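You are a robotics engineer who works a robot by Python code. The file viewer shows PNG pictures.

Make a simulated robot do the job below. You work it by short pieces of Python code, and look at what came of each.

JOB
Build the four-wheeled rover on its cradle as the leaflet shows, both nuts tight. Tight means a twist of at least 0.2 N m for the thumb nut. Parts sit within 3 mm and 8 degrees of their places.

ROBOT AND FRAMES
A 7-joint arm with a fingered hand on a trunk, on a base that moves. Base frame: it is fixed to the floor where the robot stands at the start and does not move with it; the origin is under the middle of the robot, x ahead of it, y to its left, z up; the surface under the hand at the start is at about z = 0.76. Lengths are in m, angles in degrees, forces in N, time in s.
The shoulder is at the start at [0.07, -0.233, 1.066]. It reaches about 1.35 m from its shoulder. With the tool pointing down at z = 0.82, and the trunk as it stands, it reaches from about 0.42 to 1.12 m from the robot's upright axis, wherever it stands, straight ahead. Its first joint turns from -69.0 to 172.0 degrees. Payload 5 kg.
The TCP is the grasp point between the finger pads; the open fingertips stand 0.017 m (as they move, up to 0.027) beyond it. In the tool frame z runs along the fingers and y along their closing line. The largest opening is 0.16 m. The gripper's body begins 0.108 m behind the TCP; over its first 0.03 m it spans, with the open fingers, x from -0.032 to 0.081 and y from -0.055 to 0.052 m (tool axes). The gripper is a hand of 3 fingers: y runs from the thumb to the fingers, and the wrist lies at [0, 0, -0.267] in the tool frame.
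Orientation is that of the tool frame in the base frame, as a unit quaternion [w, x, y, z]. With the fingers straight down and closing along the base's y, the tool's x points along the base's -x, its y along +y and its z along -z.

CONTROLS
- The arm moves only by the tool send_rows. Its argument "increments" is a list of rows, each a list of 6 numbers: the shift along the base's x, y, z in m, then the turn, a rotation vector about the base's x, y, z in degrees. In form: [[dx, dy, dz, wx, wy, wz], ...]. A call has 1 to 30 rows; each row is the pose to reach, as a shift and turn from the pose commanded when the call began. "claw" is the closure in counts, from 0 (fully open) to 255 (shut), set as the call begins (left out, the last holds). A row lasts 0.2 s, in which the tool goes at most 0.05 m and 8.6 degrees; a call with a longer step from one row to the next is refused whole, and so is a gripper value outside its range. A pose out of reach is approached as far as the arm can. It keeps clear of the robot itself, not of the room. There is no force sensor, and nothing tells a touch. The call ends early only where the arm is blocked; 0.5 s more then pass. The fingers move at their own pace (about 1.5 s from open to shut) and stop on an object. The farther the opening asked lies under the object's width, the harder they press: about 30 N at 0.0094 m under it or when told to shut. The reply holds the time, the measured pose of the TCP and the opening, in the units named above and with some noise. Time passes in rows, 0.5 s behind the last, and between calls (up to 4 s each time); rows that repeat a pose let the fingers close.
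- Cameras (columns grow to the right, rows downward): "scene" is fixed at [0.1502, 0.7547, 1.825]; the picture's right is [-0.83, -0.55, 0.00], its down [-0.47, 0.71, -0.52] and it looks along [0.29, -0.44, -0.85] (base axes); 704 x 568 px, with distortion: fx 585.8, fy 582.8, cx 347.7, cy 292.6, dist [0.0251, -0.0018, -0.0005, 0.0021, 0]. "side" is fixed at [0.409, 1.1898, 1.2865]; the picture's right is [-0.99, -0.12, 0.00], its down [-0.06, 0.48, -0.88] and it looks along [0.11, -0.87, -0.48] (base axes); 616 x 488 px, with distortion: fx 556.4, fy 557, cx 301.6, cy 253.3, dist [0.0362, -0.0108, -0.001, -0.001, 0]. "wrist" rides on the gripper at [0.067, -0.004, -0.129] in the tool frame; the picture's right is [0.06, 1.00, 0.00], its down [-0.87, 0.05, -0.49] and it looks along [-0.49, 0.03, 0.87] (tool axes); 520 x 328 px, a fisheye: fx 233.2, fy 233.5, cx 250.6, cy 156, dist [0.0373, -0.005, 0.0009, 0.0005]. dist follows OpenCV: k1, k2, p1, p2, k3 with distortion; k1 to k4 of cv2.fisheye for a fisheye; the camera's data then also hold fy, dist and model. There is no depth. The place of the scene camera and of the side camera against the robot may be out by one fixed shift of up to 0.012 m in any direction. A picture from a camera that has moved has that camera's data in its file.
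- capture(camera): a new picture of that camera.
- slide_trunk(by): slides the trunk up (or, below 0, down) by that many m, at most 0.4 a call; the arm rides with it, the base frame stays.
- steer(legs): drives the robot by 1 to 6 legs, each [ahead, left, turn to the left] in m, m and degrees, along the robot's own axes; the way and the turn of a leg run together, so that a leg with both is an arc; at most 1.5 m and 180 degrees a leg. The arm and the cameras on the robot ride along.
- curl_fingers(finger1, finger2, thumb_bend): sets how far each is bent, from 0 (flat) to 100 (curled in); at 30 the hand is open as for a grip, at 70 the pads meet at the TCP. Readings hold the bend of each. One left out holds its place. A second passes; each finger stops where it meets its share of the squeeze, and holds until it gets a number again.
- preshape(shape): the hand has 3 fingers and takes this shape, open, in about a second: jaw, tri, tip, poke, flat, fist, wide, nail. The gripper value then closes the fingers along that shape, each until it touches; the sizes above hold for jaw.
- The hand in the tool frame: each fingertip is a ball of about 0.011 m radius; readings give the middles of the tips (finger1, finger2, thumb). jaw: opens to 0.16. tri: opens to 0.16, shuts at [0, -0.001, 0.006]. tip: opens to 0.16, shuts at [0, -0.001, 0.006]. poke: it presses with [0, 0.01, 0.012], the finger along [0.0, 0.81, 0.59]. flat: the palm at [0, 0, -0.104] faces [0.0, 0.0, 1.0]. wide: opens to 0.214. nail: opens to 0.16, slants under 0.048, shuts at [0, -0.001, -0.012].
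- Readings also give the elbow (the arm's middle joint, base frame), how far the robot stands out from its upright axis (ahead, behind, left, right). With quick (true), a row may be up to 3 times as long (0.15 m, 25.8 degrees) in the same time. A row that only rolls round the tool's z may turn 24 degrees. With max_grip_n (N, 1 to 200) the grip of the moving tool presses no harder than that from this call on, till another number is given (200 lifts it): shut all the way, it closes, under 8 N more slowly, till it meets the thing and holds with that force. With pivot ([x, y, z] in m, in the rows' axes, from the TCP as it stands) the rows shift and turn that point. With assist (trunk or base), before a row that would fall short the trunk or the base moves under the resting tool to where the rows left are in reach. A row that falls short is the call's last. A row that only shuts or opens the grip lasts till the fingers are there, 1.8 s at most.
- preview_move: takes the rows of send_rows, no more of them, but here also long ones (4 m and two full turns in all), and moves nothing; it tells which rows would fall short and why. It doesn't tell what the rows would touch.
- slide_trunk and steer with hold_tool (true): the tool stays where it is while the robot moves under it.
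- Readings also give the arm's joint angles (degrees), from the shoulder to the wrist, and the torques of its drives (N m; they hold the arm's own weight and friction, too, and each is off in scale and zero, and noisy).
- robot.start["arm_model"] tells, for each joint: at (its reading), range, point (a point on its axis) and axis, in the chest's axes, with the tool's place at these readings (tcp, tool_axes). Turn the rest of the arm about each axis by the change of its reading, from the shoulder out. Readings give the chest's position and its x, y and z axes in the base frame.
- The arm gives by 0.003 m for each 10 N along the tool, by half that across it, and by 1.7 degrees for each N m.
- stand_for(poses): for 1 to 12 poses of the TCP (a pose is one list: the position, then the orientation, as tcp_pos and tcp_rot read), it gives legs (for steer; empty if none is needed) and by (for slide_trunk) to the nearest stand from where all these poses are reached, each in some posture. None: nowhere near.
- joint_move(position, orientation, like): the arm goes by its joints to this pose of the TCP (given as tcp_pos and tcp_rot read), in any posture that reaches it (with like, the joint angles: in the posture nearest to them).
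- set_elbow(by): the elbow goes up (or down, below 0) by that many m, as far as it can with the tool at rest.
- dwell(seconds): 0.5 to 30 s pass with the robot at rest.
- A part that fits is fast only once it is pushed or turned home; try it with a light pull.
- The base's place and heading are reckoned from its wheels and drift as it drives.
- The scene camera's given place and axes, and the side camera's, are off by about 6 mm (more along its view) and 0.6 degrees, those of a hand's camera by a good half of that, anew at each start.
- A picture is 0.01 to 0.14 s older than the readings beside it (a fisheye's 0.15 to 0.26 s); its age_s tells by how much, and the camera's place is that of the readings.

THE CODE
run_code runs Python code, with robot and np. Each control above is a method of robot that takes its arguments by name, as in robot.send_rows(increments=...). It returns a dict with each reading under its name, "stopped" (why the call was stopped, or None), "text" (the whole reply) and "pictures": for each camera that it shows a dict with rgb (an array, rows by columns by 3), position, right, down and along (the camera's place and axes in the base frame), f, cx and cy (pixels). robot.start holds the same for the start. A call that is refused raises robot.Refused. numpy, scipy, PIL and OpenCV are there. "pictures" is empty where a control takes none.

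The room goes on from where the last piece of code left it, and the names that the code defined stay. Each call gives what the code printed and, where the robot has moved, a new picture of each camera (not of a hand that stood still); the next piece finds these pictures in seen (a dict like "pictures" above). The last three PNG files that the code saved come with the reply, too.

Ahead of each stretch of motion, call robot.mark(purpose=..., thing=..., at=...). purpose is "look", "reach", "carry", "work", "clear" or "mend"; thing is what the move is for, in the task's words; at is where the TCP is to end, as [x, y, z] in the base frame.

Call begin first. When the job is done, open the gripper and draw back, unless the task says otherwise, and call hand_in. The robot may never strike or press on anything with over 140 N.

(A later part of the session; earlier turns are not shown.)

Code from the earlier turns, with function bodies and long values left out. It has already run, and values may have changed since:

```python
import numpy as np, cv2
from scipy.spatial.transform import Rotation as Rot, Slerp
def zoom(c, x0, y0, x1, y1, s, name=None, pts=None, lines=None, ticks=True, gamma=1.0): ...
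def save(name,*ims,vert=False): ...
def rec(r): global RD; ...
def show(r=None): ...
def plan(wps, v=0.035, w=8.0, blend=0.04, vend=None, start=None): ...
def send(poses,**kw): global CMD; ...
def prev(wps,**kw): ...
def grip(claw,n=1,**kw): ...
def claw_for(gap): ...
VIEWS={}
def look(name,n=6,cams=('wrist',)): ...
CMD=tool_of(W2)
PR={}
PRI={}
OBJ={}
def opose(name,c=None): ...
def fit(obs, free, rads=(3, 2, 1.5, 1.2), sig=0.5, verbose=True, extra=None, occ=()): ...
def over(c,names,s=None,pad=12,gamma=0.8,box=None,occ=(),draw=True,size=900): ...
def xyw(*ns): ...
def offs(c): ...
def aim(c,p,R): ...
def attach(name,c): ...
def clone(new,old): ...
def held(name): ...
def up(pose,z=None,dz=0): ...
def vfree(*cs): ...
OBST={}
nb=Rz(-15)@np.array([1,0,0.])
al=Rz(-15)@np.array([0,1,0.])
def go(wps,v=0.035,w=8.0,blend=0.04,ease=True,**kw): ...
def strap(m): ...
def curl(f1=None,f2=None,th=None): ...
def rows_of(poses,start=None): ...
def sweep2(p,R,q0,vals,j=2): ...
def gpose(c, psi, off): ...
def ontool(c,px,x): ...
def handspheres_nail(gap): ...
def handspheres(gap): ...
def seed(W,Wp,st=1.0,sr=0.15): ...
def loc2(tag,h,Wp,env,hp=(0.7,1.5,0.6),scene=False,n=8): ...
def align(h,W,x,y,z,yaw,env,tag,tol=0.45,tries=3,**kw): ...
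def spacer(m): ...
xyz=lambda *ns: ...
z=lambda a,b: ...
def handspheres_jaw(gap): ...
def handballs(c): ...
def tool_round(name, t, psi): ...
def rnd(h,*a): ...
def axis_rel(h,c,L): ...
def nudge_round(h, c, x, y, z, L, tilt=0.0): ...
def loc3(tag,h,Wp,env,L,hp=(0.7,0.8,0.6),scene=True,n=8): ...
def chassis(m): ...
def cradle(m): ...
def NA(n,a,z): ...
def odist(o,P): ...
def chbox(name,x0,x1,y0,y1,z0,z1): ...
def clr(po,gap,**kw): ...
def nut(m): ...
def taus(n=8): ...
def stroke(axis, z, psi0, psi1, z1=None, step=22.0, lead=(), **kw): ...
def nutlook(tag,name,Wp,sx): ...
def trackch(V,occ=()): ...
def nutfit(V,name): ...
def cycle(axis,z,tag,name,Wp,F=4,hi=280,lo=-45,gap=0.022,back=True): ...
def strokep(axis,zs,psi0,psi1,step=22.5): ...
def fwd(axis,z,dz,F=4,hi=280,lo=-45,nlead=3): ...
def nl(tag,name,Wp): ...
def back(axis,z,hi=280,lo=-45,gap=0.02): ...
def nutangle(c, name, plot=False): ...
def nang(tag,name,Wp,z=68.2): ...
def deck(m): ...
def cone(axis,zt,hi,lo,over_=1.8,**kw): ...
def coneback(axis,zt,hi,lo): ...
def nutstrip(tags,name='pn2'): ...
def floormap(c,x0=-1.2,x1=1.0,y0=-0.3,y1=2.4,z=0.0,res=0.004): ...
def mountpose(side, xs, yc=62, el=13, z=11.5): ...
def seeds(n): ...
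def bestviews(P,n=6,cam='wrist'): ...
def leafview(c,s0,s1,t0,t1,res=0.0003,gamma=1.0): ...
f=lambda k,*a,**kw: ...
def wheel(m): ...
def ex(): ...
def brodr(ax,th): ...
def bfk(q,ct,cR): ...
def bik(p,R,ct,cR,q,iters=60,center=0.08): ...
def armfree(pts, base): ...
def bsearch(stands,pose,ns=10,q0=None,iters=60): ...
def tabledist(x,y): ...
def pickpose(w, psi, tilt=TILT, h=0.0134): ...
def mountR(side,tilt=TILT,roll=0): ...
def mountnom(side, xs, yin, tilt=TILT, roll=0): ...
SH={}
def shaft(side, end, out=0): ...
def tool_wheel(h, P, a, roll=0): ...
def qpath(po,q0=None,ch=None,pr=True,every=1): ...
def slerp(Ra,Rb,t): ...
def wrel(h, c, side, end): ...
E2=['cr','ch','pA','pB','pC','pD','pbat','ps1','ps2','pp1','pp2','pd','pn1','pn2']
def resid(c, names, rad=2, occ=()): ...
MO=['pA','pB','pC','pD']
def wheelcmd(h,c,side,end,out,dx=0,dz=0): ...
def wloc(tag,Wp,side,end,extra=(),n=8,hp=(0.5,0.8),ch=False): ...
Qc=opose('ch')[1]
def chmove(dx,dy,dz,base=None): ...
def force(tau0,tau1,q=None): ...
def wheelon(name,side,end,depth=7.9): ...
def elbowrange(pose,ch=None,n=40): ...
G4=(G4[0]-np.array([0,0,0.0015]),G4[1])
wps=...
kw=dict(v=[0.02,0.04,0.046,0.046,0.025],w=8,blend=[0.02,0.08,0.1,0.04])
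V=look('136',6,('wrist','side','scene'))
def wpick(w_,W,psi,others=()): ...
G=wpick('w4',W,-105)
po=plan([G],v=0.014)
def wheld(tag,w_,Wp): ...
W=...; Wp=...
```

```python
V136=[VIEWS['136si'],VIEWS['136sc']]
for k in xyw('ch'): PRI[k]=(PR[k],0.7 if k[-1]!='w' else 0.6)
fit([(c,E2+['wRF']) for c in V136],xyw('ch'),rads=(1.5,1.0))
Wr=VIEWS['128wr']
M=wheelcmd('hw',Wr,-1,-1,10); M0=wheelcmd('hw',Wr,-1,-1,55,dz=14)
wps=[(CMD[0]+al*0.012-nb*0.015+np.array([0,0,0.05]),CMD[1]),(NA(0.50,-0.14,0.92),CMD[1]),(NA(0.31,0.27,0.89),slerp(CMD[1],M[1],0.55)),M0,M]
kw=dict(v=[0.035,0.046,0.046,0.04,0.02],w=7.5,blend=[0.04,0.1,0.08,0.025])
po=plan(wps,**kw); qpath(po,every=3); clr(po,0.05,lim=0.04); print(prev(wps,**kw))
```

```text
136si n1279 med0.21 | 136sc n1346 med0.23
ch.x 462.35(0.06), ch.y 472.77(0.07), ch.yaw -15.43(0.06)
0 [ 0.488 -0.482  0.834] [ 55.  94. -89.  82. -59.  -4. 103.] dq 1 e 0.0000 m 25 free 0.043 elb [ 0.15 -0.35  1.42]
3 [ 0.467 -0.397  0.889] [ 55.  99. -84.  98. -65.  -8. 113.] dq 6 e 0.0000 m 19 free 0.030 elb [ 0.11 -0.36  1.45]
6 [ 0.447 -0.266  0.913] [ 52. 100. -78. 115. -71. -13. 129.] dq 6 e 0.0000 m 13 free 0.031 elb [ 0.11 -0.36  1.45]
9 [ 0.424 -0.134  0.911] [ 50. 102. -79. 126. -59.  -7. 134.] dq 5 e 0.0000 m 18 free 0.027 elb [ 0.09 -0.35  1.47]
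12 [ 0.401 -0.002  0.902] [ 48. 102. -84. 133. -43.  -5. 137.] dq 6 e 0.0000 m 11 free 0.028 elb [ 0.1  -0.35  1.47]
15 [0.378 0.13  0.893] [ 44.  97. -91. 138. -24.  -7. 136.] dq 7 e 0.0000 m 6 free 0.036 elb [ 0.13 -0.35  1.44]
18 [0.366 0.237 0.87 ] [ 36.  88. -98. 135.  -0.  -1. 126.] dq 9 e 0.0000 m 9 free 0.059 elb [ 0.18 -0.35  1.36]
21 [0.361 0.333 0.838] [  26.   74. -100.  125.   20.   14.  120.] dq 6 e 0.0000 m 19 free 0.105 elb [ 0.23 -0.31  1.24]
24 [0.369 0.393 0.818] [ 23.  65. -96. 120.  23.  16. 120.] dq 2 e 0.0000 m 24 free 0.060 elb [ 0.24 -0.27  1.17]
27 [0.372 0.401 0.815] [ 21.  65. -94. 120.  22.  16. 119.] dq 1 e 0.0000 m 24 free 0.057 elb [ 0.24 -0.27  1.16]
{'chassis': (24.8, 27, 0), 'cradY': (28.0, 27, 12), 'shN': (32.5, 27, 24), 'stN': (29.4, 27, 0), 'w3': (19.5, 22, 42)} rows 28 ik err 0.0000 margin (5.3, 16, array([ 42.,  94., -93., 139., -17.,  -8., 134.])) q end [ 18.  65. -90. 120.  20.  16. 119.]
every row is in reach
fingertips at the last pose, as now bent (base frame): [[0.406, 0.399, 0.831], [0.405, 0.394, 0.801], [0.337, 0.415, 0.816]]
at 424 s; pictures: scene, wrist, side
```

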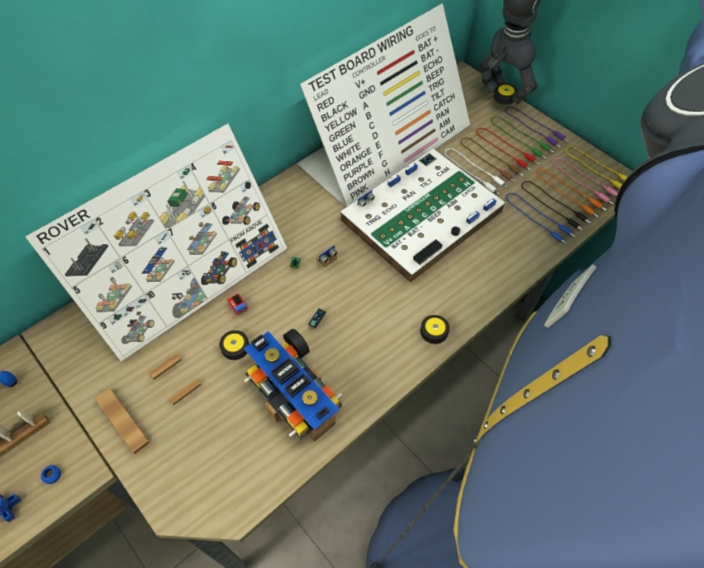

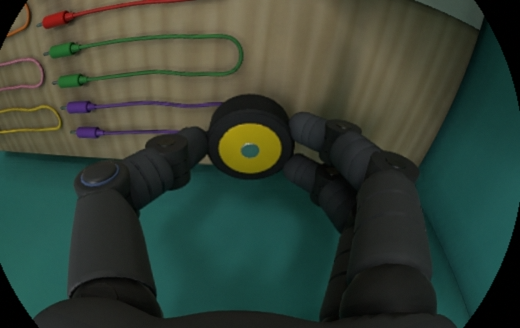

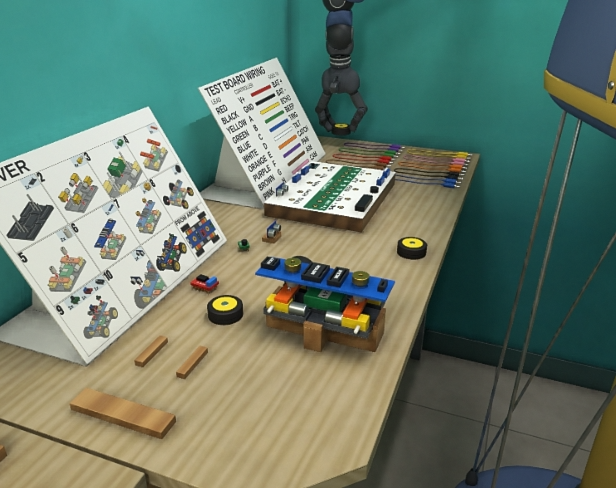

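```python
wps=[(CMD[0]+al*0.012-nb*0.015+np.array([0,0,0.04]),CMD[1]),(NA(0.515,-0.16,0.885),CMD[1]),(NA(0.42,0.20,0.875),slerp(CMD[1],M[1],0.35)),M0,M]
kw=dict(v=[0.035,0.046,0.046,0.04,0.02],w=7.5,blend=[0.04,0.1,0.08,0.025])
po=plan(wps,**kw); qpath(po,every=3); clr(po,0.05,lim=0.05); print([float(elbowrange(p,n=80)[0]) for p in po[::2]])
```

```text
0 [ 0.487 -0.481  0.833] [ 55.  94. -89.  83. -59.  -4. 103.] dq 1 e 0.0000 m 25 free 0.043 elb [ 0.15 -0.35  1.42]
3 [ 0.468 -0.385  0.873] [ 54.  98. -85.  99. -64.  -9. 114.] dq 6 e 0.0000 m 20 free 0.032 elb [ 0.12 -0.36  1.44]
6 [ 0.457 -0.253  0.883] [ 53.  98. -81. 113. -66. -12. 128.] dq 4 e 0.0000 m 18 free 0.034 elb [ 0.12 -0.35  1.44]
9 [ 0.457 -0.119  0.88 ] [ 51.  97. -80. 122. -60.  -9. 136.] dq 3 e 0.0000 m 22 free 0.038 elb [ 0.13 -0.35  1.44]
12 [0.457 0.014 0.877] [ 49.  93. -81. 129. -50.  -9. 142.] dq 3 e 0.0000 m 15 free 0.048 elb [ 0.16 -0.35  1.41]
15 [0.44  0.131 0.867] [ 44.  91. -85. 132. -30.  -7. 139.] dq 10 e 0.0000 m 12 free 0.055 elb [ 0.17 -0.35  1.39]
18 [0.405 0.232 0.85 ] [ 34.  85. -93. 131.  -2.   2. 128.] dq 9 e 0.0000 m 13 free 0.067 elb [ 0.19 -0.34  1.34]
21 [0.368 0.333 0.833] [ 23.  73. -96. 124.  19.  15. 120.] dq 6 e 0.0000 m 20 free 0.099 elb [ 0.22 -0.31  1.23]
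24 [0.37  0.393 0.818] [ 20.  65. -93. 120.  22.  16. 119.] dq 2 e 0.0000 m 24 free 0.059 elb [ 0.23 -0.27  1.16]
27 [0.372 0.401 0.815] [ 19.  65. -91. 120.  21.  16. 119.] dq 1 e 0.0000 m 24 free 0.057 elb [ 0.23 -0.27  1.15]
{'board': (41.9, 15, 12), 'wallR': (47.3, 4, 66), 'chassis': (24.8, 27, 0), 'cradY': (28.0, 27, 12), 'shN': (32.5, 27, 24), 'stN': (29.4, 27, 0), 'w3': (18.8, 22, 42)} rows 28 ik err 0.0000 margin (11.6, 15, array([ 44.,  91., -85., 132., -30.,  -7., 139.])) q end [ 16.  65. -87. 120.  19.  16. 118.]
[-0.311, -0.32, -0.322, -0.32, -0.319, -0.314, -0.306, -0.301, -0.306, -0.304, -0.286, -0.256, -0.232, -0.23]
at 424 s; pictures: none, as the robot has not moved
```

```python
ok=send(po); show(); print(RD['elbow'])
E2=E2+['wRF']
V=wloc('139',VIEWS['128wr'],-1,-1,[],hp=(1.0,1.5)); W=V[0]
print(resid(W,E2+['hw']))
save('a.png',over(W,['hw']+E2,box=(150,0,450,190),s=4))
save('b.png',over(V[1],['hw'],pad=10,size=400,gamma=0.6,occ=E2),over(V[2],['hw'],pad=14,size=400,gamma=0.6,draw=False),over(V[2],['hw','pB'],box=None,pad=6,size=400,gamma=0.6,occ=E2))
```

```text
t 430.3 stop None p [0.3701 0.4    0.8181] psi -106.21 z [ 0.2753  0.9466 -0.168 ] gap 0.0483 q [32.6, 63.8, -109.2, 120.5, 29.1, 14.7, 120.8] 
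  tau [15.94, 26.34, 4.99, 14.84, 1.68, 1.43, -0.15] tips [[0.0151, 0.0353, 0.0063], [-0.0153, 0.0356, 0.0072], [0.0001, -0.0343, 0.0047]] base [-0.0282, 0.4374, 7.7] chest [-0.026, 0.4262, 1.4161]
[0.2793, -0.2527, 1.1769]
139 tool [0.3709 0.401  0.8154] psi -106.08 z [ 0.2727  0.9473 -0.1679] meas-cmd mm [-0.92  0.1   0.38] deg [0.01 0.24 0.13] gap 0.0483
139wr n1373 med0.33 | 139si n59 med0.22 | 139sc n92 med0.45
v139wr.x 1.82(0.11), v139wr.y 0.37(0.16), v139wr.z 1.10(0.11), v139wr.rx -0.14(0.06), v139wr.ry 0.04(0.04), v139wr.rz 0.10(0.07), hw.x 0.39(0.09), hw.y 1.67(0.05), hw.z -3.17(0.18), hw.rx -0.73(0.29), hw.ry 9.86(0.22)
wheel-shaft (array([ 1.79, -9.62,  0.3 ]), array([0.13, 0.59])) offs [0.9  0.47 1.48] [-0.13  0.29  0.23]
139si {'hw': ([-0.2, 0.25], 63)}
139sc {'hw': ([-0.15, -0.23], 94)}
{'cr': ([-0.27, -0.08], 18), 'ch': ([0.01, -0.03], 83), 'pA': ([-0.04, 0.24], 27), 'pB': ([-0.72, -0.15], 27), 'pC': ([-0.56, 0.22], 43), 'pD': ([0.35, -0.03], 35), 'pbat': ([-0.16, -0.42], 68), 'ps1': ([-0.18, -0.5], 85), 'ps2': ([-0.44, 0.11], 75), 'pp1': ([0.76, -0.48], 28), 'pp2': ([0.02, -0.1], 29), 'pd': ([0.16, 0.3], 449), 'pn1': ([0.01, -0.19], 87), 'pn2': ([0.16, 0.15], 89), 'wRF': ([-0.09, -0.31], 150), 'hw': ([-0.01, -0.0], 188)}
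at 430 s; pictures: scene, wrist, side, a.png, b.png
```

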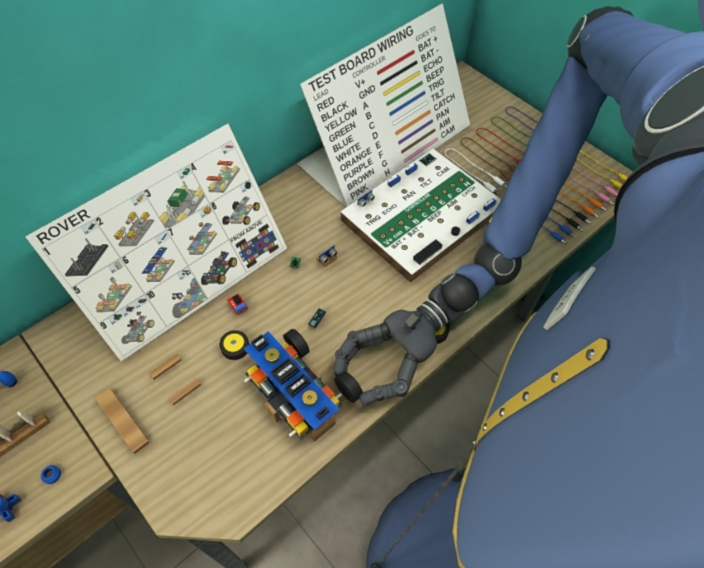

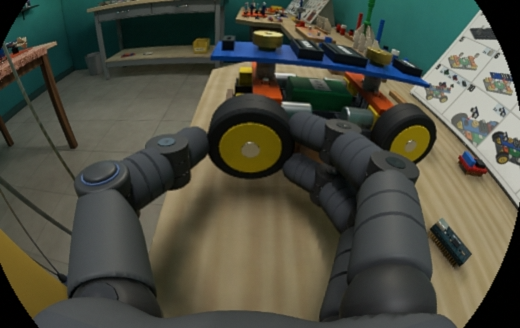

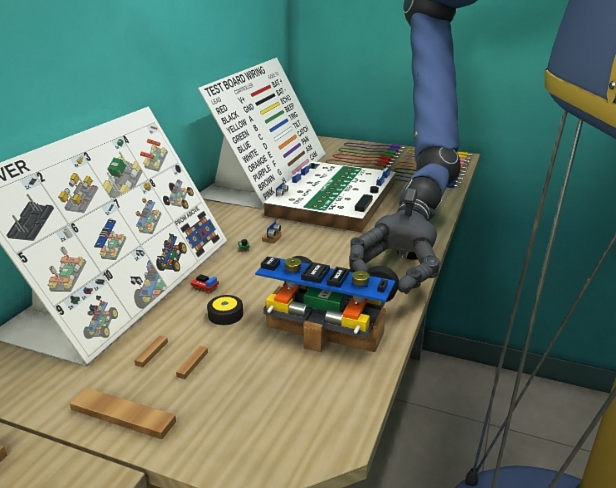

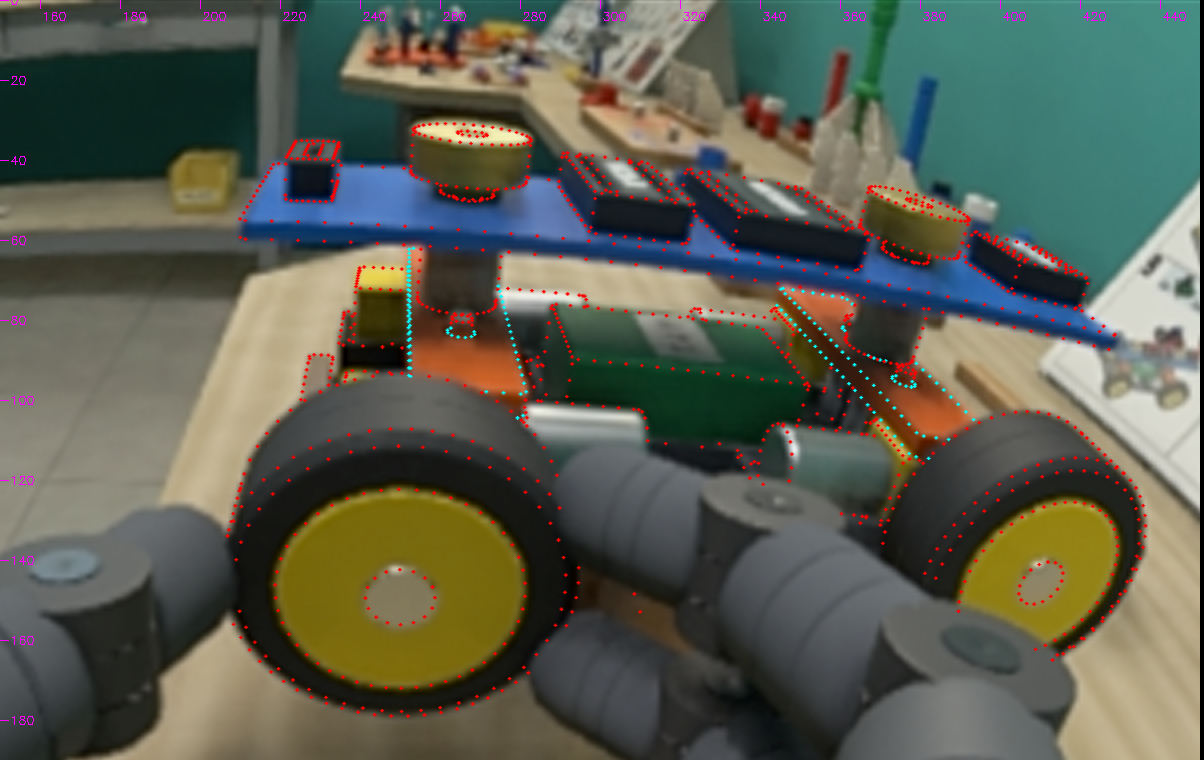

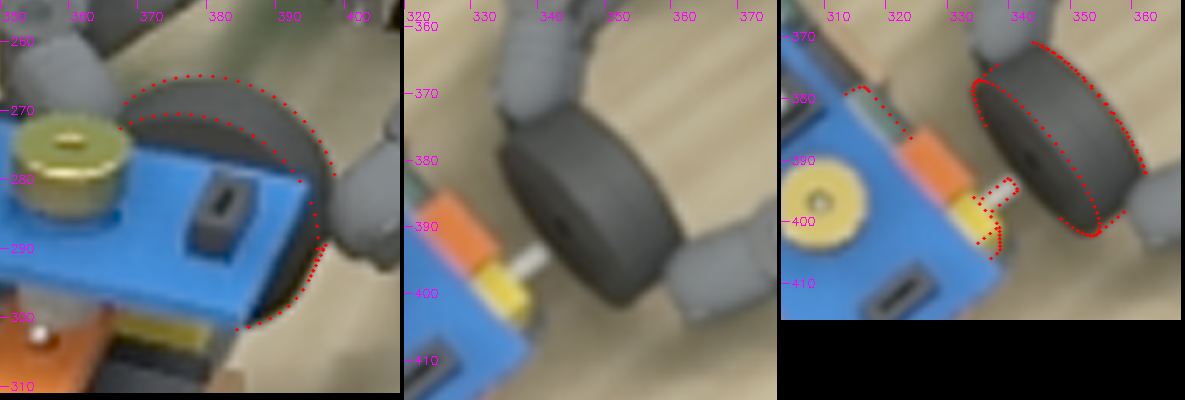

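```python
RP=['ch','pA','pB','pC','pD','pbat','ps1','ps2','pp1','pp2','pd','pn1','pn2']
print({n:OBJ[n]['parent'] for n in RP})
keepP=dict(PR); keepI=dict(PRI)
Ws=[VIEWS[k] for k in('127wr','128wr','129wr','135wr','139wr')]
vf=vfree(*Ws)
for k in vf: PRI[k]=(PR[k],1.5 if k[-2]=='.' else 0.4)
fr=[]
for n in MO+['ps1','ps2','pd','pbat']:
    for k,s in(('x',0.4),('y',0.3),('z',0.25),('yaw',0.3)):
        if n in MO and k=='z': continue
        PRI[n+'.'+k]=(PR[n+'.'+k],s); fr.append(n+'.'+k)
for n in('pp1','pp2','pn1','pn2'):
    for k in 'xy': PRI[n+'.'+k]=(PR[n+'.'+k],0.4); fr.append(n+'.'+k)
obs=[(c,RP) for c in Ws]+[(VIEWS[k],RP) for k in('136si','136sc','139si','139sc')]
fit(obs,fr+vf,rads=(1.5,1.0,1.0),occ=['hw','wRF'])
print({k:round(PR[k]-keepP[k],2) for k in fr if abs(PR[k]-keepP[k])>0.12})
for c in(Ws[1],Ws[-1]): print(resid(c,RP,occ=['hw','wRF']))
t,R=opose('ch')
for k in SH: print(k,np.round(R.T@(shaft(*k)[0]-t)*1e3,2))
print(wrel('hw',W,-1,-1))
for k in vf:
    PRI[k]=keepI[k]
    if not k.startswith('v139'): PR[k]=keepP[k]
```

```text
{'ch': None, 'pA': 'ch', 'pB': 'ch', 'pC': 'ch', 'pD': 'ch', 'pbat': 'ch', 'ps1': 'ch', 'ps2': 'ch', 'pp1': 'ch', 'pp2': 'ch', 'pd': 'ch', 'pn1': 'ch', 'pn2': 'ch'}
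127wr n1076 med0.31 | 128wr n1118 med0.29 | 129wr n1119 med0.29 | 135wr n1096 med0.28 | 139wr n1014 med0.30 | 136si n1125 med0.21 | 136sc n1124 med0.23 | 139si n1115 med0.21 | 139sc n1119 med0.23
pA.x 47.65(0.10), pA.y 35.85(0.14), pA.yaw 0.02(0.24), pB.x -47.38(0.11), pB.y -35.95(0.13), pB.yaw -180.56(0.22), pC.x 47.30(0.14), pC.y -36.32(0.20), pC.yaw -0.53(0.28), pD.x -47.22(0.10), pD.y 35.67(0.14), pD.yaw -180.81(0.24), ps1.x 54.41(0.08), ps1.y -0.30(0.16), ps1.z 27.89(0.09), ps1.yaw 89.81(0.14), ps2.x -53.58(0.10), ps2.y -0.50(0.14), ps2.z 27.89(0.07), ps2.yaw 90.08(0.15), pd.x 0.34(0.05), pd.y 0.15(0.07), pd.z 53.81(0.03), pd.yaw 0.33(0.06), pbat.x -0.08(0.09), pbat.y 0.33(0.17), pbat.z 24.16(0.07), pbat.yaw -0.04(0.20), pp1.x -53.92(0.15), pp1.y 0.01(0.27), pp2.x 54.31(0.11), pp2.y 0.44(0.28), pn1.x -53.87(0.09), pn1.y -0.04(0.12), pn2.x 53.77(0.08), pn2.y 0.12(0.13)
{'pB.x': -0.45, 'pB.yaw': -0.14, 'pC.x': -0.17, 'pC.y': -0.21, 'ps1.x': 0.3, 'ps2.x': 0.21, 'ps2.y': 0.15, 'pd.x': 0.13, 'pd.z': -0.16, 'pbat.y': 0.22, 'pbat.yaw': 0.12, 'pp1.x': 0.15, 'pp2.x': -0.16, 'pp2.y': 0.14, 'pn1.y': -0.12, 'pn2.y': 0.12}
{'ch': ([-0.19, -0.15], 123), 'pA': ([-0.26, -0.04], 36), 'pB': ([0.0, -0.01], 95), 'pC': ([0.11, 0.71], 29), 'pD': ([-0.22, -0.27], 27), 'pbat': ([-0.03, -0.01], 71), 'ps1': ([0.04, 0.06], 61), 'ps2': ([0.12, -0.07], 99), 'pp1': ([-0.06, -0.01], 28), 'pp2': ([-0.21, -0.39], 27), 'pd': ([0.06, 0.03], 442), 'pn1': ([0.28, -0.07], 89), 'pn2': ([-0.14, -0.05], 89)}
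{'ch': ([0.04, 0.15], 84), 'pA': ([0.13, 0.29], 26), 'pB': ([-0.16, -0.04], 22), 'pC': ([-0.38, -0.03], 41), 'pD': ([0.28, 0.38], 35), 'pbat': ([0.1, -0.17], 68), 'ps1': ([-0.23, -0.27], 83), 'ps2': ([-0.65, -0.09], 75), 'pp1': ([0.62, -0.42], 27), 'pp2': ([0.14, 0.08], 27), 'pd': ([0.0, 0.03], 445), 'pn1': ([-0.05, -0.12], 88), 'pn2': ([0.1, 0.13], 89)}
(1, 1) [68.1  58.91 11.31]
(-1, -1) [-68.07 -58.78  11.64]
(-1, 1) [ 67.56 -59.55  11.61]
(1, -1) [-67.37  59.01  11.58]
(array([ 2.38, -9.84,  0.73]), array([-0.38,  0.77]))
at 430 s; pictures: none, as the robot has not moved
```

```python
wheelon('wRF',-1,1)
fit([(W,E2+['hw'])]+[(c,['hw']) for c in V[1:]],vfree(W)+rnd('hw',0.5,0.8),rads=(1.5,1.0),verbose=False,occ=E2); print(wrel('hw',W,-1,-1))
M=wheelcmd('hw',W,-1,-1,2.5); print(np.round(Qc.T@(M[0]-CMD[0])*1e3,2),np.round(np.degrees(Rot.from_matrix(M[1]@CMD[1].T).as_rotvec()),2))
po=plan([M],v=0.004); send(po+[M])
V=wloc('140',W,-1,-1); W=V[0]; print(RD['joint torques'])
```

```text
(array([ 2.37, -9.6 ,  0.2 ]), array([0.11, 0.75]))
[-2.58  7.12 -0.16] [-0.1  -0.09 -0.47]
140 tool [0.3698 0.4086 0.815 ] psi -106.76 z [ 0.2837  0.9438 -0.1695] meas-cmd mm [-1.41  0.1   0.15] deg [ 0.04  0.41 -0.08] gap 0.0483
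140wr n1342 med0.29 | 140si n61 med0.23 | 140sc n94 med0.42
v140wr.x 0.96(0.10), v140wr.y 0.18(0.17), v140wr.z 1.72(0.10), v140wr.rx -0.11(0.06), v140wr.ry -0.01(0.04), v140wr.rz 0.15(0.07), hw.x 0.41(0.09), hw.y 1.66(0.05), hw.z -3.23(0.17), hw.rx -0.73(0.27), hw.ry 9.82(0.21)
wheel-shaft (array([-1.3 , -3.04,  0.47]), array([0.04, 0.11])) offs [-0.45  0.28  1.87] [-0.07  0.4   0.07]
140si {'hw': ([-0.17, 0.32], 64)}
140sc {'hw': ([-0.28, -0.09], 96)}
[16.11, 25.06, 5.49, 13.96, 1.58, 1.3, -0.24]
at 431 s; pictures: scene, wrist, side
```

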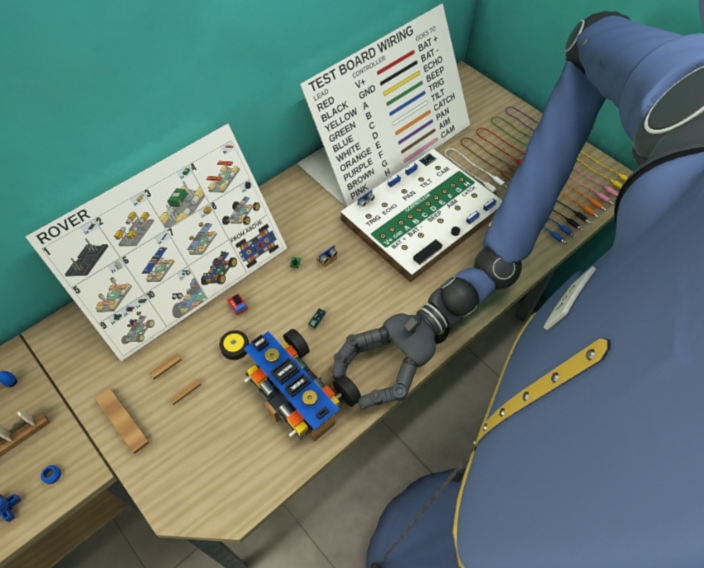

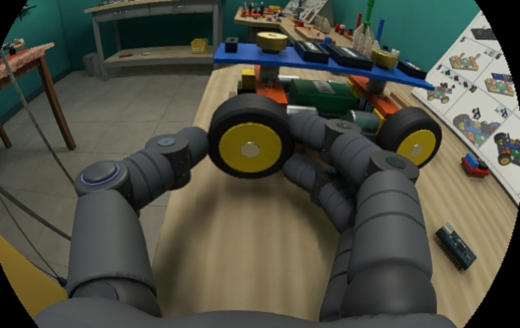

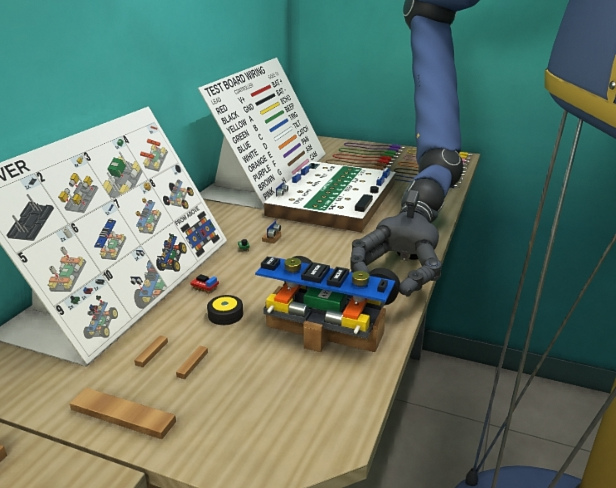

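```python
T0=np.array(RD['joint torques']); Qc=opose('ch')[1]
send([chmove(1.15,d,-0.4) for d in(1.6,3.2,4.5,5.7,5.7)]); T0=(T0+np.array(RD['joint torques']))/2
V=wloc('141',W,-1,-1,ch=True); W=V[0]; print(RD['joint torques'])
```

```text
141 tool [0.3729 0.4137 0.8158] psi -106.75 z [ 0.2837  0.9442 -0.1671] meas-cmd mm [-0.93  0.03  1.42] deg [ 0.17  0.4  -0.07] gap 0.049
141wr n1332 med0.31 | 141si n1321 med0.20 | 141sc n1412 med0.24
v141wr.x 1.34(0.12), v141wr.y 0.32(0.18), v141wr.z 0.16(0.10), v141wr.rx -0.11(0.06), v141wr.ry 0.04(0.04), v141wr.rz 0.15(0.08), hw.x 0.39(0.09), hw.y 1.37(0.05), hw.z -2.99(0.17), hw.rx -0.51(0.27), hw.ry 10.09(0.22), ch.x 462.31(0.06), ch.y 472.78(0.07), ch.yaw -15.53(0.05)
wheel-shaft (array([ 0.58,  2.61, -0.02]), array([ 0.43, -0.01])) offs [0.41 0.35 1.58] [0.06 0.44 0.08]
141si {'hw': ([-0.33, 0.22], 60)}
141sc {'hw': ([-0.33, -0.28], 95)}
[16.56, 26.0, 5.19, 14.45, 1.73, 1.41, -0.32]
at 433 s; pictures: scene, wrist, side
```

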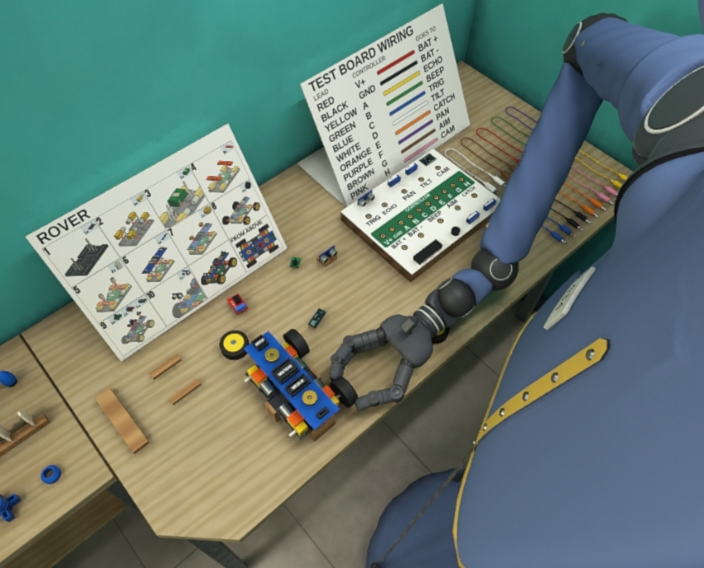

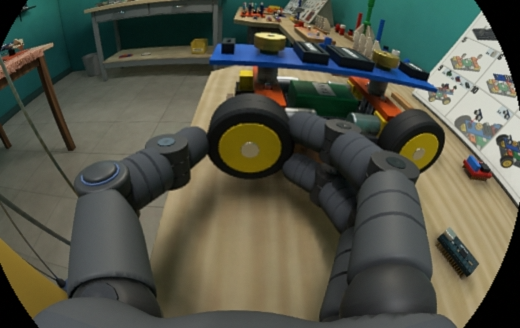

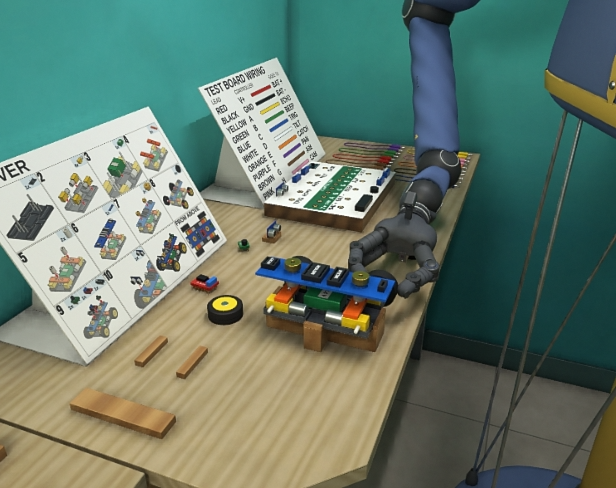

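```python
robot.mark(purpose='work',thing='second wheel',at=[float(x) for x in chmove(0,6,0)[0]])
send([chmove(-0.15,d,0) for d in(1.8,3.6,5.2,6.6,7.8,9,10,10)]); print('force',force(T0,RD['joint torques']))
V=wloc('142',W,-1,-1,ch=True); W=V[0]; print(resid(V[1],['cr']),resid(V[2],['cr']))
```

```text
force [-1.5  9.6  0.3]
142 tool [0.3749 0.4192 0.8149] psi -106.80 z [ 0.2847  0.9431 -0.1718] meas-cmd mm [-1.43 -4.16  0.49] deg [-0.13  0.32 -0.12] gap 0.049
142wr n1290 med0.29 | 142si n1319 med0.22 | 142sc n1401 med0.26
v142wr.x 0.94(0.11), v142wr.y 1.77(0.18), v142wr.z 0.79(0.09), v142wr.rx -0.10(0.06), v142wr.ry 0.13(0.04), v142wr.rz 0.11(0.08), hw.x 0.30(0.09), hw.y 1.35(0.05), hw.z -2.22(0.17), hw.rx -0.43(0.27), hw.ry 9.72(0.21), ch.x 462.27(0.06), ch.y 473.06(0.07), ch.yaw -15.75(0.05)
wheel-shaft (array([ 0.61,  8.46, -0.35]), array([-0.23,  0.04])) offs [-0.49 -2.38  1.28] [-0.24  0.45 -0.02]
142si {'hw': ([-0.16, -0.1], 47)}
142sc {'hw': ([0.08, -0.35], 90)}
{'cr': ([0.03, -0.06], 178)} {'cr': ([0.19, 0.06], 172)}
at 434 s; pictures: scene, wrist, side
```

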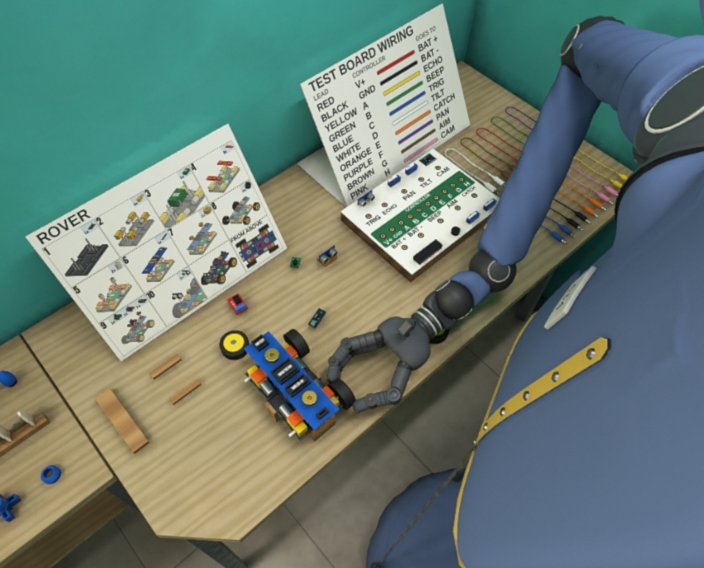

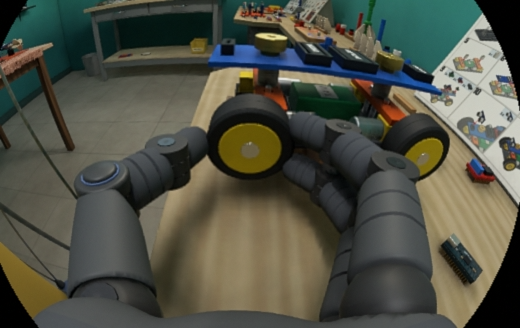

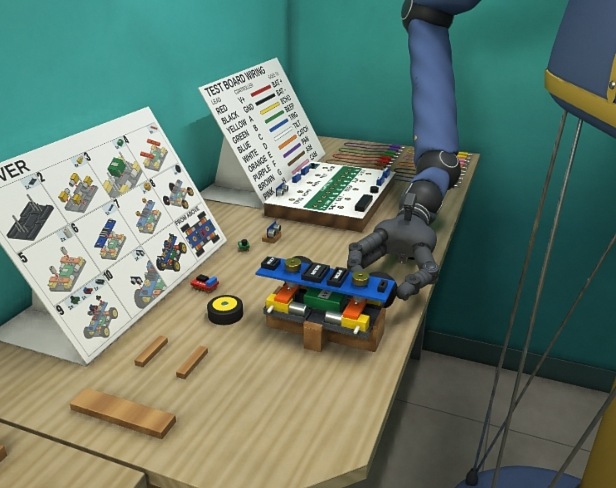

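```python
send([chmove(0,-d,0) for d in(2.2,4.4,6.2,7.8,7.8)]); print('force',force(T0,RD['joint torques']))
V=wloc('143',W,-1,-1,ch=True); W=V[0]
```

```text
force [-3.  -4.6  1. ]
143 tool [0.3727 0.4179 0.8149] psi -106.63 z [ 0.282   0.9444 -0.1689] meas-cmd mm [-1.56  2.04  0.53] deg [0.04 0.3  0.05] gap 0.0491
143wr n1289 med0.33 | 143si n1330 med0.23 | 143sc n1399 med0.24
v143wr.x 2.39(0.12), v143wr.y 0.30(0.18), v143wr.z 1.00(0.10), v143wr.rx -0.10(0.06), v143wr.ry 0.12(0.04), v143wr.rz 0.20(0.08), hw.x 0.18(0.09), hw.y 1.67(0.05), hw.z -3.03(0.17), hw.rx -0.74(0.27), hw.ry 9.46(0.22), ch.x 461.93(0.06), ch.y 472.64(0.07), ch.yaw -15.36(0.05)
wheel-shaft (array([ 0.63,  7.34, -0.14]), array([-0.31,  0.22])) offs [0.83 2.34 1.53] [-0.06  0.42  0.25]
143si {'hw': ([-0.31, 0.43], 51)}
143sc {'hw': ([-0.35, -0.04], 92)}
at 435 s; pictures: scene, wrist, side
```

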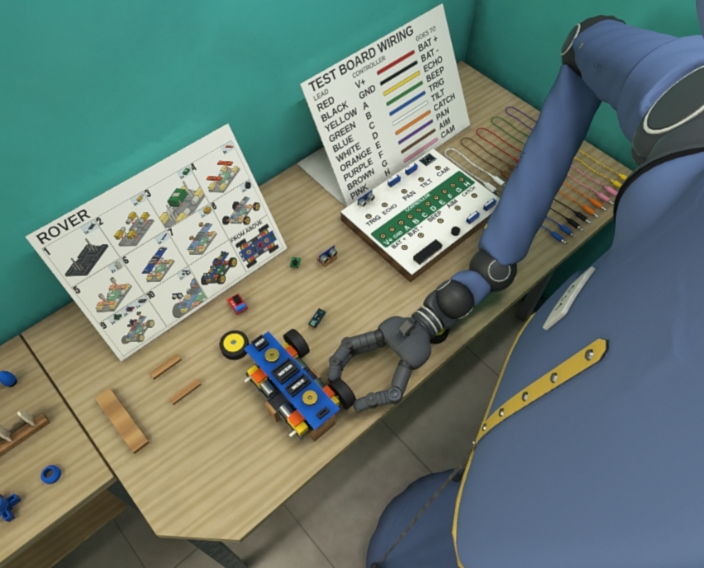

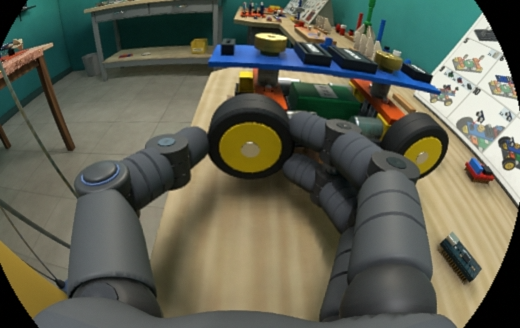

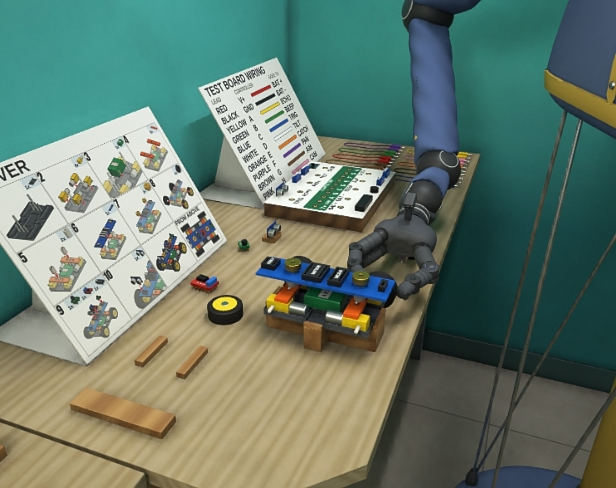

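```python
keepP=dict(PR); keepI=dict(PRI)
def state(tag,mot,side,end):
    V=[VIEWS[tag+k] for k in('wr','si','sc')]; W=V[0]
    for k in xyw('ch'): PRI[k]=(PR[k],0.7 if k[-1]!='w' else 0.6)
    for k in xyw(mot): PR[k]=keepP[k]; PRI[k]=(keepP[k],0.8)
    env=[e for e in E2 if not(e=='wRF' and (side,end)==(-1,1))]
    fit([(W,env+['hw'])]+[(c,['hw']+env) for c in V[1:]],vfree(W)+rnd('hw',2,1.5)+xyw('ch',mot),rads=(2.5,1.5,1.0,1.0),verbose=False)
    t,R=opose('hw',W); p,Q=opose('ch')
    print(tag,'motor',np.round([PR[k] for k in xyw(mot)],2),'wheel outer face',np.round(Q.T@(t-p)*1e3,2),'ch',np.round([PR[k] for k in xyw('ch')],2),wrel('hw',W,side,end)[0])
for tag in('140','141','142','143'): state(tag,'pB',-1,-1)
PR.update(keepP); PRI.update(keepI)
save('a.png',*[zoom(VIEWS[t+'wr'],225,70,325,125,6,gamma=0.7) for t in('142','143')])
save('b.png',*[zoom(VIEWS[t+'sc'],315,372,360,412,13,gamma=0.6) for t in('142','143')])
```

```text
140 motor [ -47.13  -36.38 -180.51] wheel outer face [-69.47 -83.05  12.11] ch [462.33 472.75 -15.48] [-1.52 -2.66  0.46]
141 motor [ -46.95  -36.45 -180.36] wheel outer face [-67.72 -77.4   11.53] ch [462.31 472.78 -15.53] [0.07 3.11 0.06]
142 motor [ -47.25  -36.35 -180.37] wheel outer face [-67.66 -71.58  11.5 ] ch [462.27 473.06 -15.75] [ 0.42  8.83 -0.23]
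143 motor [ -47.34  -36.27 -180.32] wheel outer face [-67.54 -72.12  11.48] ch [461.93 472.64 -15.36] [ 0.51  8.23 -0.34]
at 435 s; pictures: a.png, b.png
```

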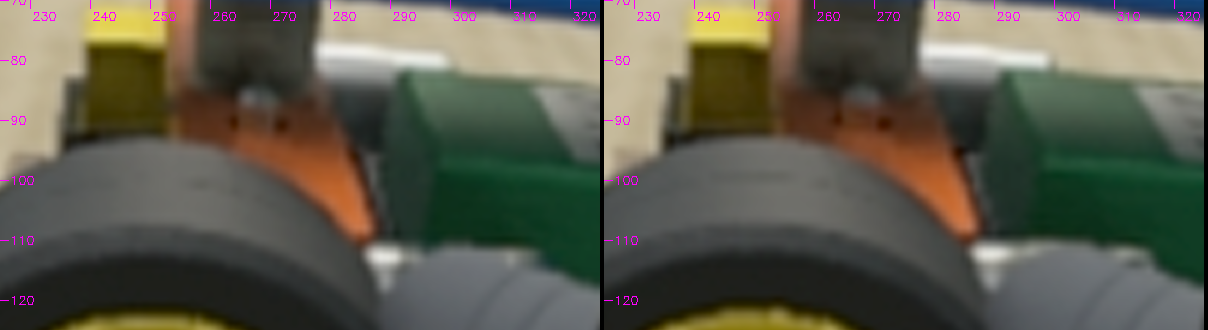

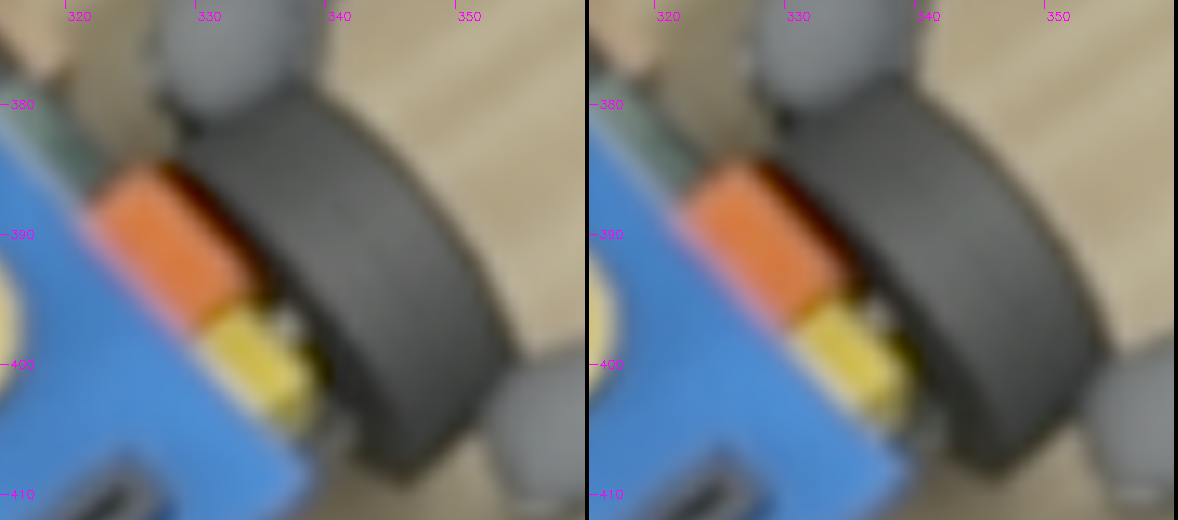

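```python
PR['pB.y']=-36.3; PR['pB.yaw']=-180.4; PR['pB.x']=-47.3
print(wheelon('wRN',-1,-1,8.1)); E2=E2+['wRN']
CAMS=np.array([[0.409,1.1898,1.2865],[0.1502,0.7547,1.825]])
def camdist(pts):
    s=np.linspace(0,1,9)[None,:,None]; P=np.concatenate([pts[:,4][:,None]+(pts[:,3]-pts[:,4])[:,None]*s,pts[:,1][:,None]+(pts[:,3]-pts[:,1])[:,None]*s],1)
    return np.linalg.norm(P-CAMS[0],axis=2).min(1)
sd=[[-21,70,-104,102,-32,6,31],[-10,50,-110,110,-50,10,60],[20,60,-120,110,-60,0,30],[-20,90,-90,100,-10,0,0]]
ST=[(x,y,h,dz) for x in(-0.2,-0.1,-0.03) for y in np.arange(0.5,1.21,0.1) for h in range(80,141,10) for dz in(0.354,0.45) if tabledist(x,y)>0.32]
rs={k:bsearch(ST,p,ns=4,q0=sd,iters=60) for k,p in(('Ln',mountnom(1,-68,55)),('Lf',mountnom(1,68,55)),('Lf2',mountnom(1,68,110)))}
rw={psi:bsearch(ST,pickpose('w1',psi),ns=4,q0=sd,iters=60) for psi in(-15,15,45,75,165)}
sc_=np.min([r[3]*(r[0]>0) for r in rs.values()],0); sw=np.max([r[0] for r in rw.values()],0)
for j in np.argsort(-np.minimum(sc_,sw))[:30]:
    print(np.round(ST[j],2),'mount',round(sc_[j]),'w1',{k:int(r[0][j]) for k,r in rw.items()},'cam',np.round([camdist(rs[k][2][j:j+1])[0] for k in('Ln','Lf')],2),np.round(rs['Ln'][1][j]),np.round(rs['Lf'][1][j]))
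```

```text
[-68.0224 -72.253   11.6529]
[ -0.03   0.5  120.     0.45] mount 25 w1 {-15: 31, 15: 22, 45: 16, 75: 13, 165: 20} cam [0.28 0.3 ] [  13.   72. -104.   96.  -54.   38.   40.] [   6.   73. -106.   86.  -54.   43.   27.]
[ -0.03   0.5  130.     0.45] mount 41 w1 {-15: 24, 15: 16, 45: 11, 75: 8, 165: 14} cam [0.19 0.23] [ -1.  73. -99.  96. -40.  42.  44.] [ -10.   71. -101.   85.  -38.   47.   33.]
[ -0.1    0.7  110.     0.45] mount 27 w1 {-15: 24, 15: 17, 45: 12, 75: 10, 165: 17} cam [0.22 0.24] [   4.   70. -105.   95.  -53.   27.   34.] [  -2.   71. -106.   82.  -52.   33.   21.]
[ -0.1    0.6  120.     0.45] mount 33 w1 {-15: 23, 15: 17, 45: 12, 75: 9, 165: 15} cam [0.2  0.22] [   1.   72. -103.   93.  -47.   36.   36.] [  -6.   70. -105.   80.  -46.   43.   24.]
[ -0.03   0.6  120.     0.45] mount 34 w1 {-15: 23, 15: 15, 45: 11, 75: 9, 165: 16} cam [0.23 0.25] [   3.   71. -101.   99.  -47.   32.   43.] [  -4.   71. -103.   88.  -45.   38.   31.]
[ -0.1    0.5  120.     0.45] mount 23 w1 {-15: 30, 15: 24, 45: 17, 75: 13, 165: 19} cam [0.25 0.28] [  12.   73. -106.   90.  -56.   42.   33.] [   5.   72. -109.   77.  -55.   47.   19.]
[ -0.2    0.5  120.     0.45] mount 23 w1 {-15: 27, 15: 25, 45: 18, 75: 14, 165: 16} cam [0.24 0.27] [  10.   73. -110.   79.  -58.   47.   21.] [   3.   68. -116.   63.  -56.   57.    9.]
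[ -0.1    0.5  130.     0.45] mount 40 w1 {-15: 23, 15: 18, 45: 12, 75: 9, 165: 12} cam [0.18 0.21] [  -4.   73. -101.   90.  -41.   46.   37.] [ -13.   70. -102.   76.  -39.   52.   26.]
[ -0.03   0.8  100.     0.45] mount 23 w1 {-15: 23, 15: 16, 45: 12, 75: 10, 165: 20} cam [0.24 0.26] [   8.   67. -107.  101.  -56.   16.   40.] [   2.   70. -107.   90.  -56.   21.   26.]
[ -0.2    0.7  110.     0.45] mount 26 w1 {-15: 22, 15: 20, 45: 14, 75: 11, 165: 14} cam [0.19 0.21] [   2.   71. -107.   85.  -55.   33.   24.] [  -3.   69. -110.   69.  -53.   41.   11.]
[ -0.03   0.7  110.     0.45] mount 28 w1 {-15: 22, 15: 15, 45: 11, 75: 9, 165: 18} cam [0.24 0.26] [   6.   68. -104.  101.  -52.   24.   41.] [  -1.   70. -105.   90.  -51.   29.   28.]
[ -0.1    0.8  100.     0.45] mount 22 w1 {-15: 24, 15: 18, 45: 13, 75: 11, 165: 19} cam [0.23 0.25] [   7.   69. -108.   96.  -58.   19.   32.] [   2.   71. -108.   82.  -58.   25.   18.]
[ -0.2    0.6  120.     0.45] mount 33 w1 {-15: 21, 15: 19, 45: 14, 75: 10, 165: 12} cam [0.17 0.21] [  -2.   72. -105.   83.  -49.   42.   26.] [  -8.   67. -110.   66.  -46.   52.   15.]
[ -0.03   0.5  120.     0.35] mount 21 w1 {-15: 21, 15: 12, 45: 6, 75: 4, 165: 13} cam [0.3  0.32] [  12.   82. -100.  108.  -57.   35.   42.] [   3.   83. -101.   98.  -56.   39.   28.]
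[ -0.03   0.6  110.     0.45] mount 20 w1 {-15: 30, 15: 21, 45: 16, 75: 13, 165: 23} cam [0.3  0.33] [  17.   70. -107.   99.  -59.   30.   41.] [  10.   72. -108.   89.  -59.   33.   27.]
[ -0.2    0.8  100.     0.45] mount 20 w1 {-15: 24, 15: 21, 45: 15, 75: 12, 165: 16} cam [0.21 0.22] [   6.   71. -109.   86.  -60.   24.   21.] [   2.   69. -112.   69.  -59.   32.    7.]
[-0.1   1.1  80.    0.45] mount 20 w1 {-15: 19, 15: 16, 45: 12, 75: 9, 165: 12} cam [0.15 0.16] [  -0.   67. -109.   88.  -60.    2.   21.] [  -2.   69. -109.   73.  -59.   10.    7.]
[ -0.2    0.5  130.     0.45] mount 35 w1 {-15: 19, 15: 18, 45: 13, 75: 10, 165: 10} cam [0.19 0.24] [  -7.   71. -104.   79.  -41.   52.   28.] [ -16.   65. -106.   61.  -39.   62.   18.]
[-0.03  1.1  80.    0.45] mount 22 w1 {-15: 19, 15: 16, 45: 12, 75: 10, 165: 15} cam [0.16 0.17] [  -1.   65. -109.   93.  -59.   -1.   28.] [  -3.   68. -108.   80.  -58.    5.   14.]
[ -0.03   0.5  140.     0.45] mount 46 w1 {-15: 19, 15: 13, 45: 8, 75: 6, 165: 10} cam [0.12 0.16] [-16.  70. -93.  94. -27.  45.  47.] [ -20.   67. -101.   83.  -19.   52.   41.]
[ -0.1    0.5  120.     0.35] mount 19 w1 {-15: 22, 15: 14, 45: 8, 75: 5, 165: 11} cam [0.27 0.28] [   9.   83. -101.  102.  -59.   38.   34.] [   1.   82. -103.   90.  -57.   43.   20.]
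[-0.1   1.   90.    0.45] mount 25 w1 {-15: 19, 15: 15, 45: 12, 75: 10, 165: 12} cam [0.16 0.17] [  -2.   67. -107.   91.  -56.    9.   27.] [  -6.   68. -108.   77.  -55.   16.   13.]
[-0.03  1.   90.    0.45] mount 26 w1 {-15: 19, 15: 14, 45: 10, 75: 9, 165: 14} cam [0.17 0.18] [  -2.   64. -107.   96.  -55.    5.   33.] [  -6.   67. -107.   84.  -54.   11.   20.]
[-0.03  0.9  90.    0.45] mount 19 w1 {-15: 24, 15: 17, 45: 13, 75: 12, 165: 22} cam [0.23 0.25] [   9.   65. -110.  100.  -61.    9.   37.] [   5.   70. -109.   88.  -61.   13.   22.]
[ -0.03   0.6  130.     0.45] mount 46 w1 {-15: 18, 15: 12, 45: 8, 75: 6, 165: 11} cam [0.16 0.18] [-13.  69. -93.  98. -35.  35.  44.] [-18.  67. -99.  86. -31.  42.  35.]
[ -0.1    0.9  100.     0.45] mount 30 w1 {-15: 18, 15: 15, 45: 10, 75: 9, 165: 12} cam [0.16 0.18] [  -4.   67. -105.   94.  -51.   15.   31.] [  -8.   68. -106.   80.  -50.   23.   18.]
[ -0.03   0.9  100.     0.45] mount 31 w1 {-15: 18, 15: 13, 45: 9, 75: 8, 165: 14} cam [0.18 0.2 ] [  -3.   64. -105.   99.  -50.   11.   37.] [  -8.   67. -105.   87.  -49.   18.   25.]
[ -0.1    0.6  110.     0.45] mount 18 w1 {-15: 31, 15: 24, 45: 17, 75: 14, 165: 22} cam [0.28 0.3 ] [  16.   72. -109.   94.  -60.   32.   33.] [  10.   72. -110.   81.  -61.   37.   19.]
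[ -0.1    0.8  110.     0.45] mount 36 w1 {-15: 18, 15: 14, 45: 10, 75: 8, 165: 11} cam [0.16 0.18] [  -6.   67. -103.   94.  -46.   23.   34.] [ -11.   67. -105.   81.  -44.   30.   23.]
[-0.2   1.1  80.    0.45] mount 19 w1 {-15: 18, 15: 14, 45: 8, 75: 0, 165: 2} cam [0.15 0.15] [   1.   69. -109.   79.  -62.    8.   11.] [  -1.   67. -111.   59.  -61.   17.   -4.]
at 435 s; pictures: none, as the robot has not moved
```

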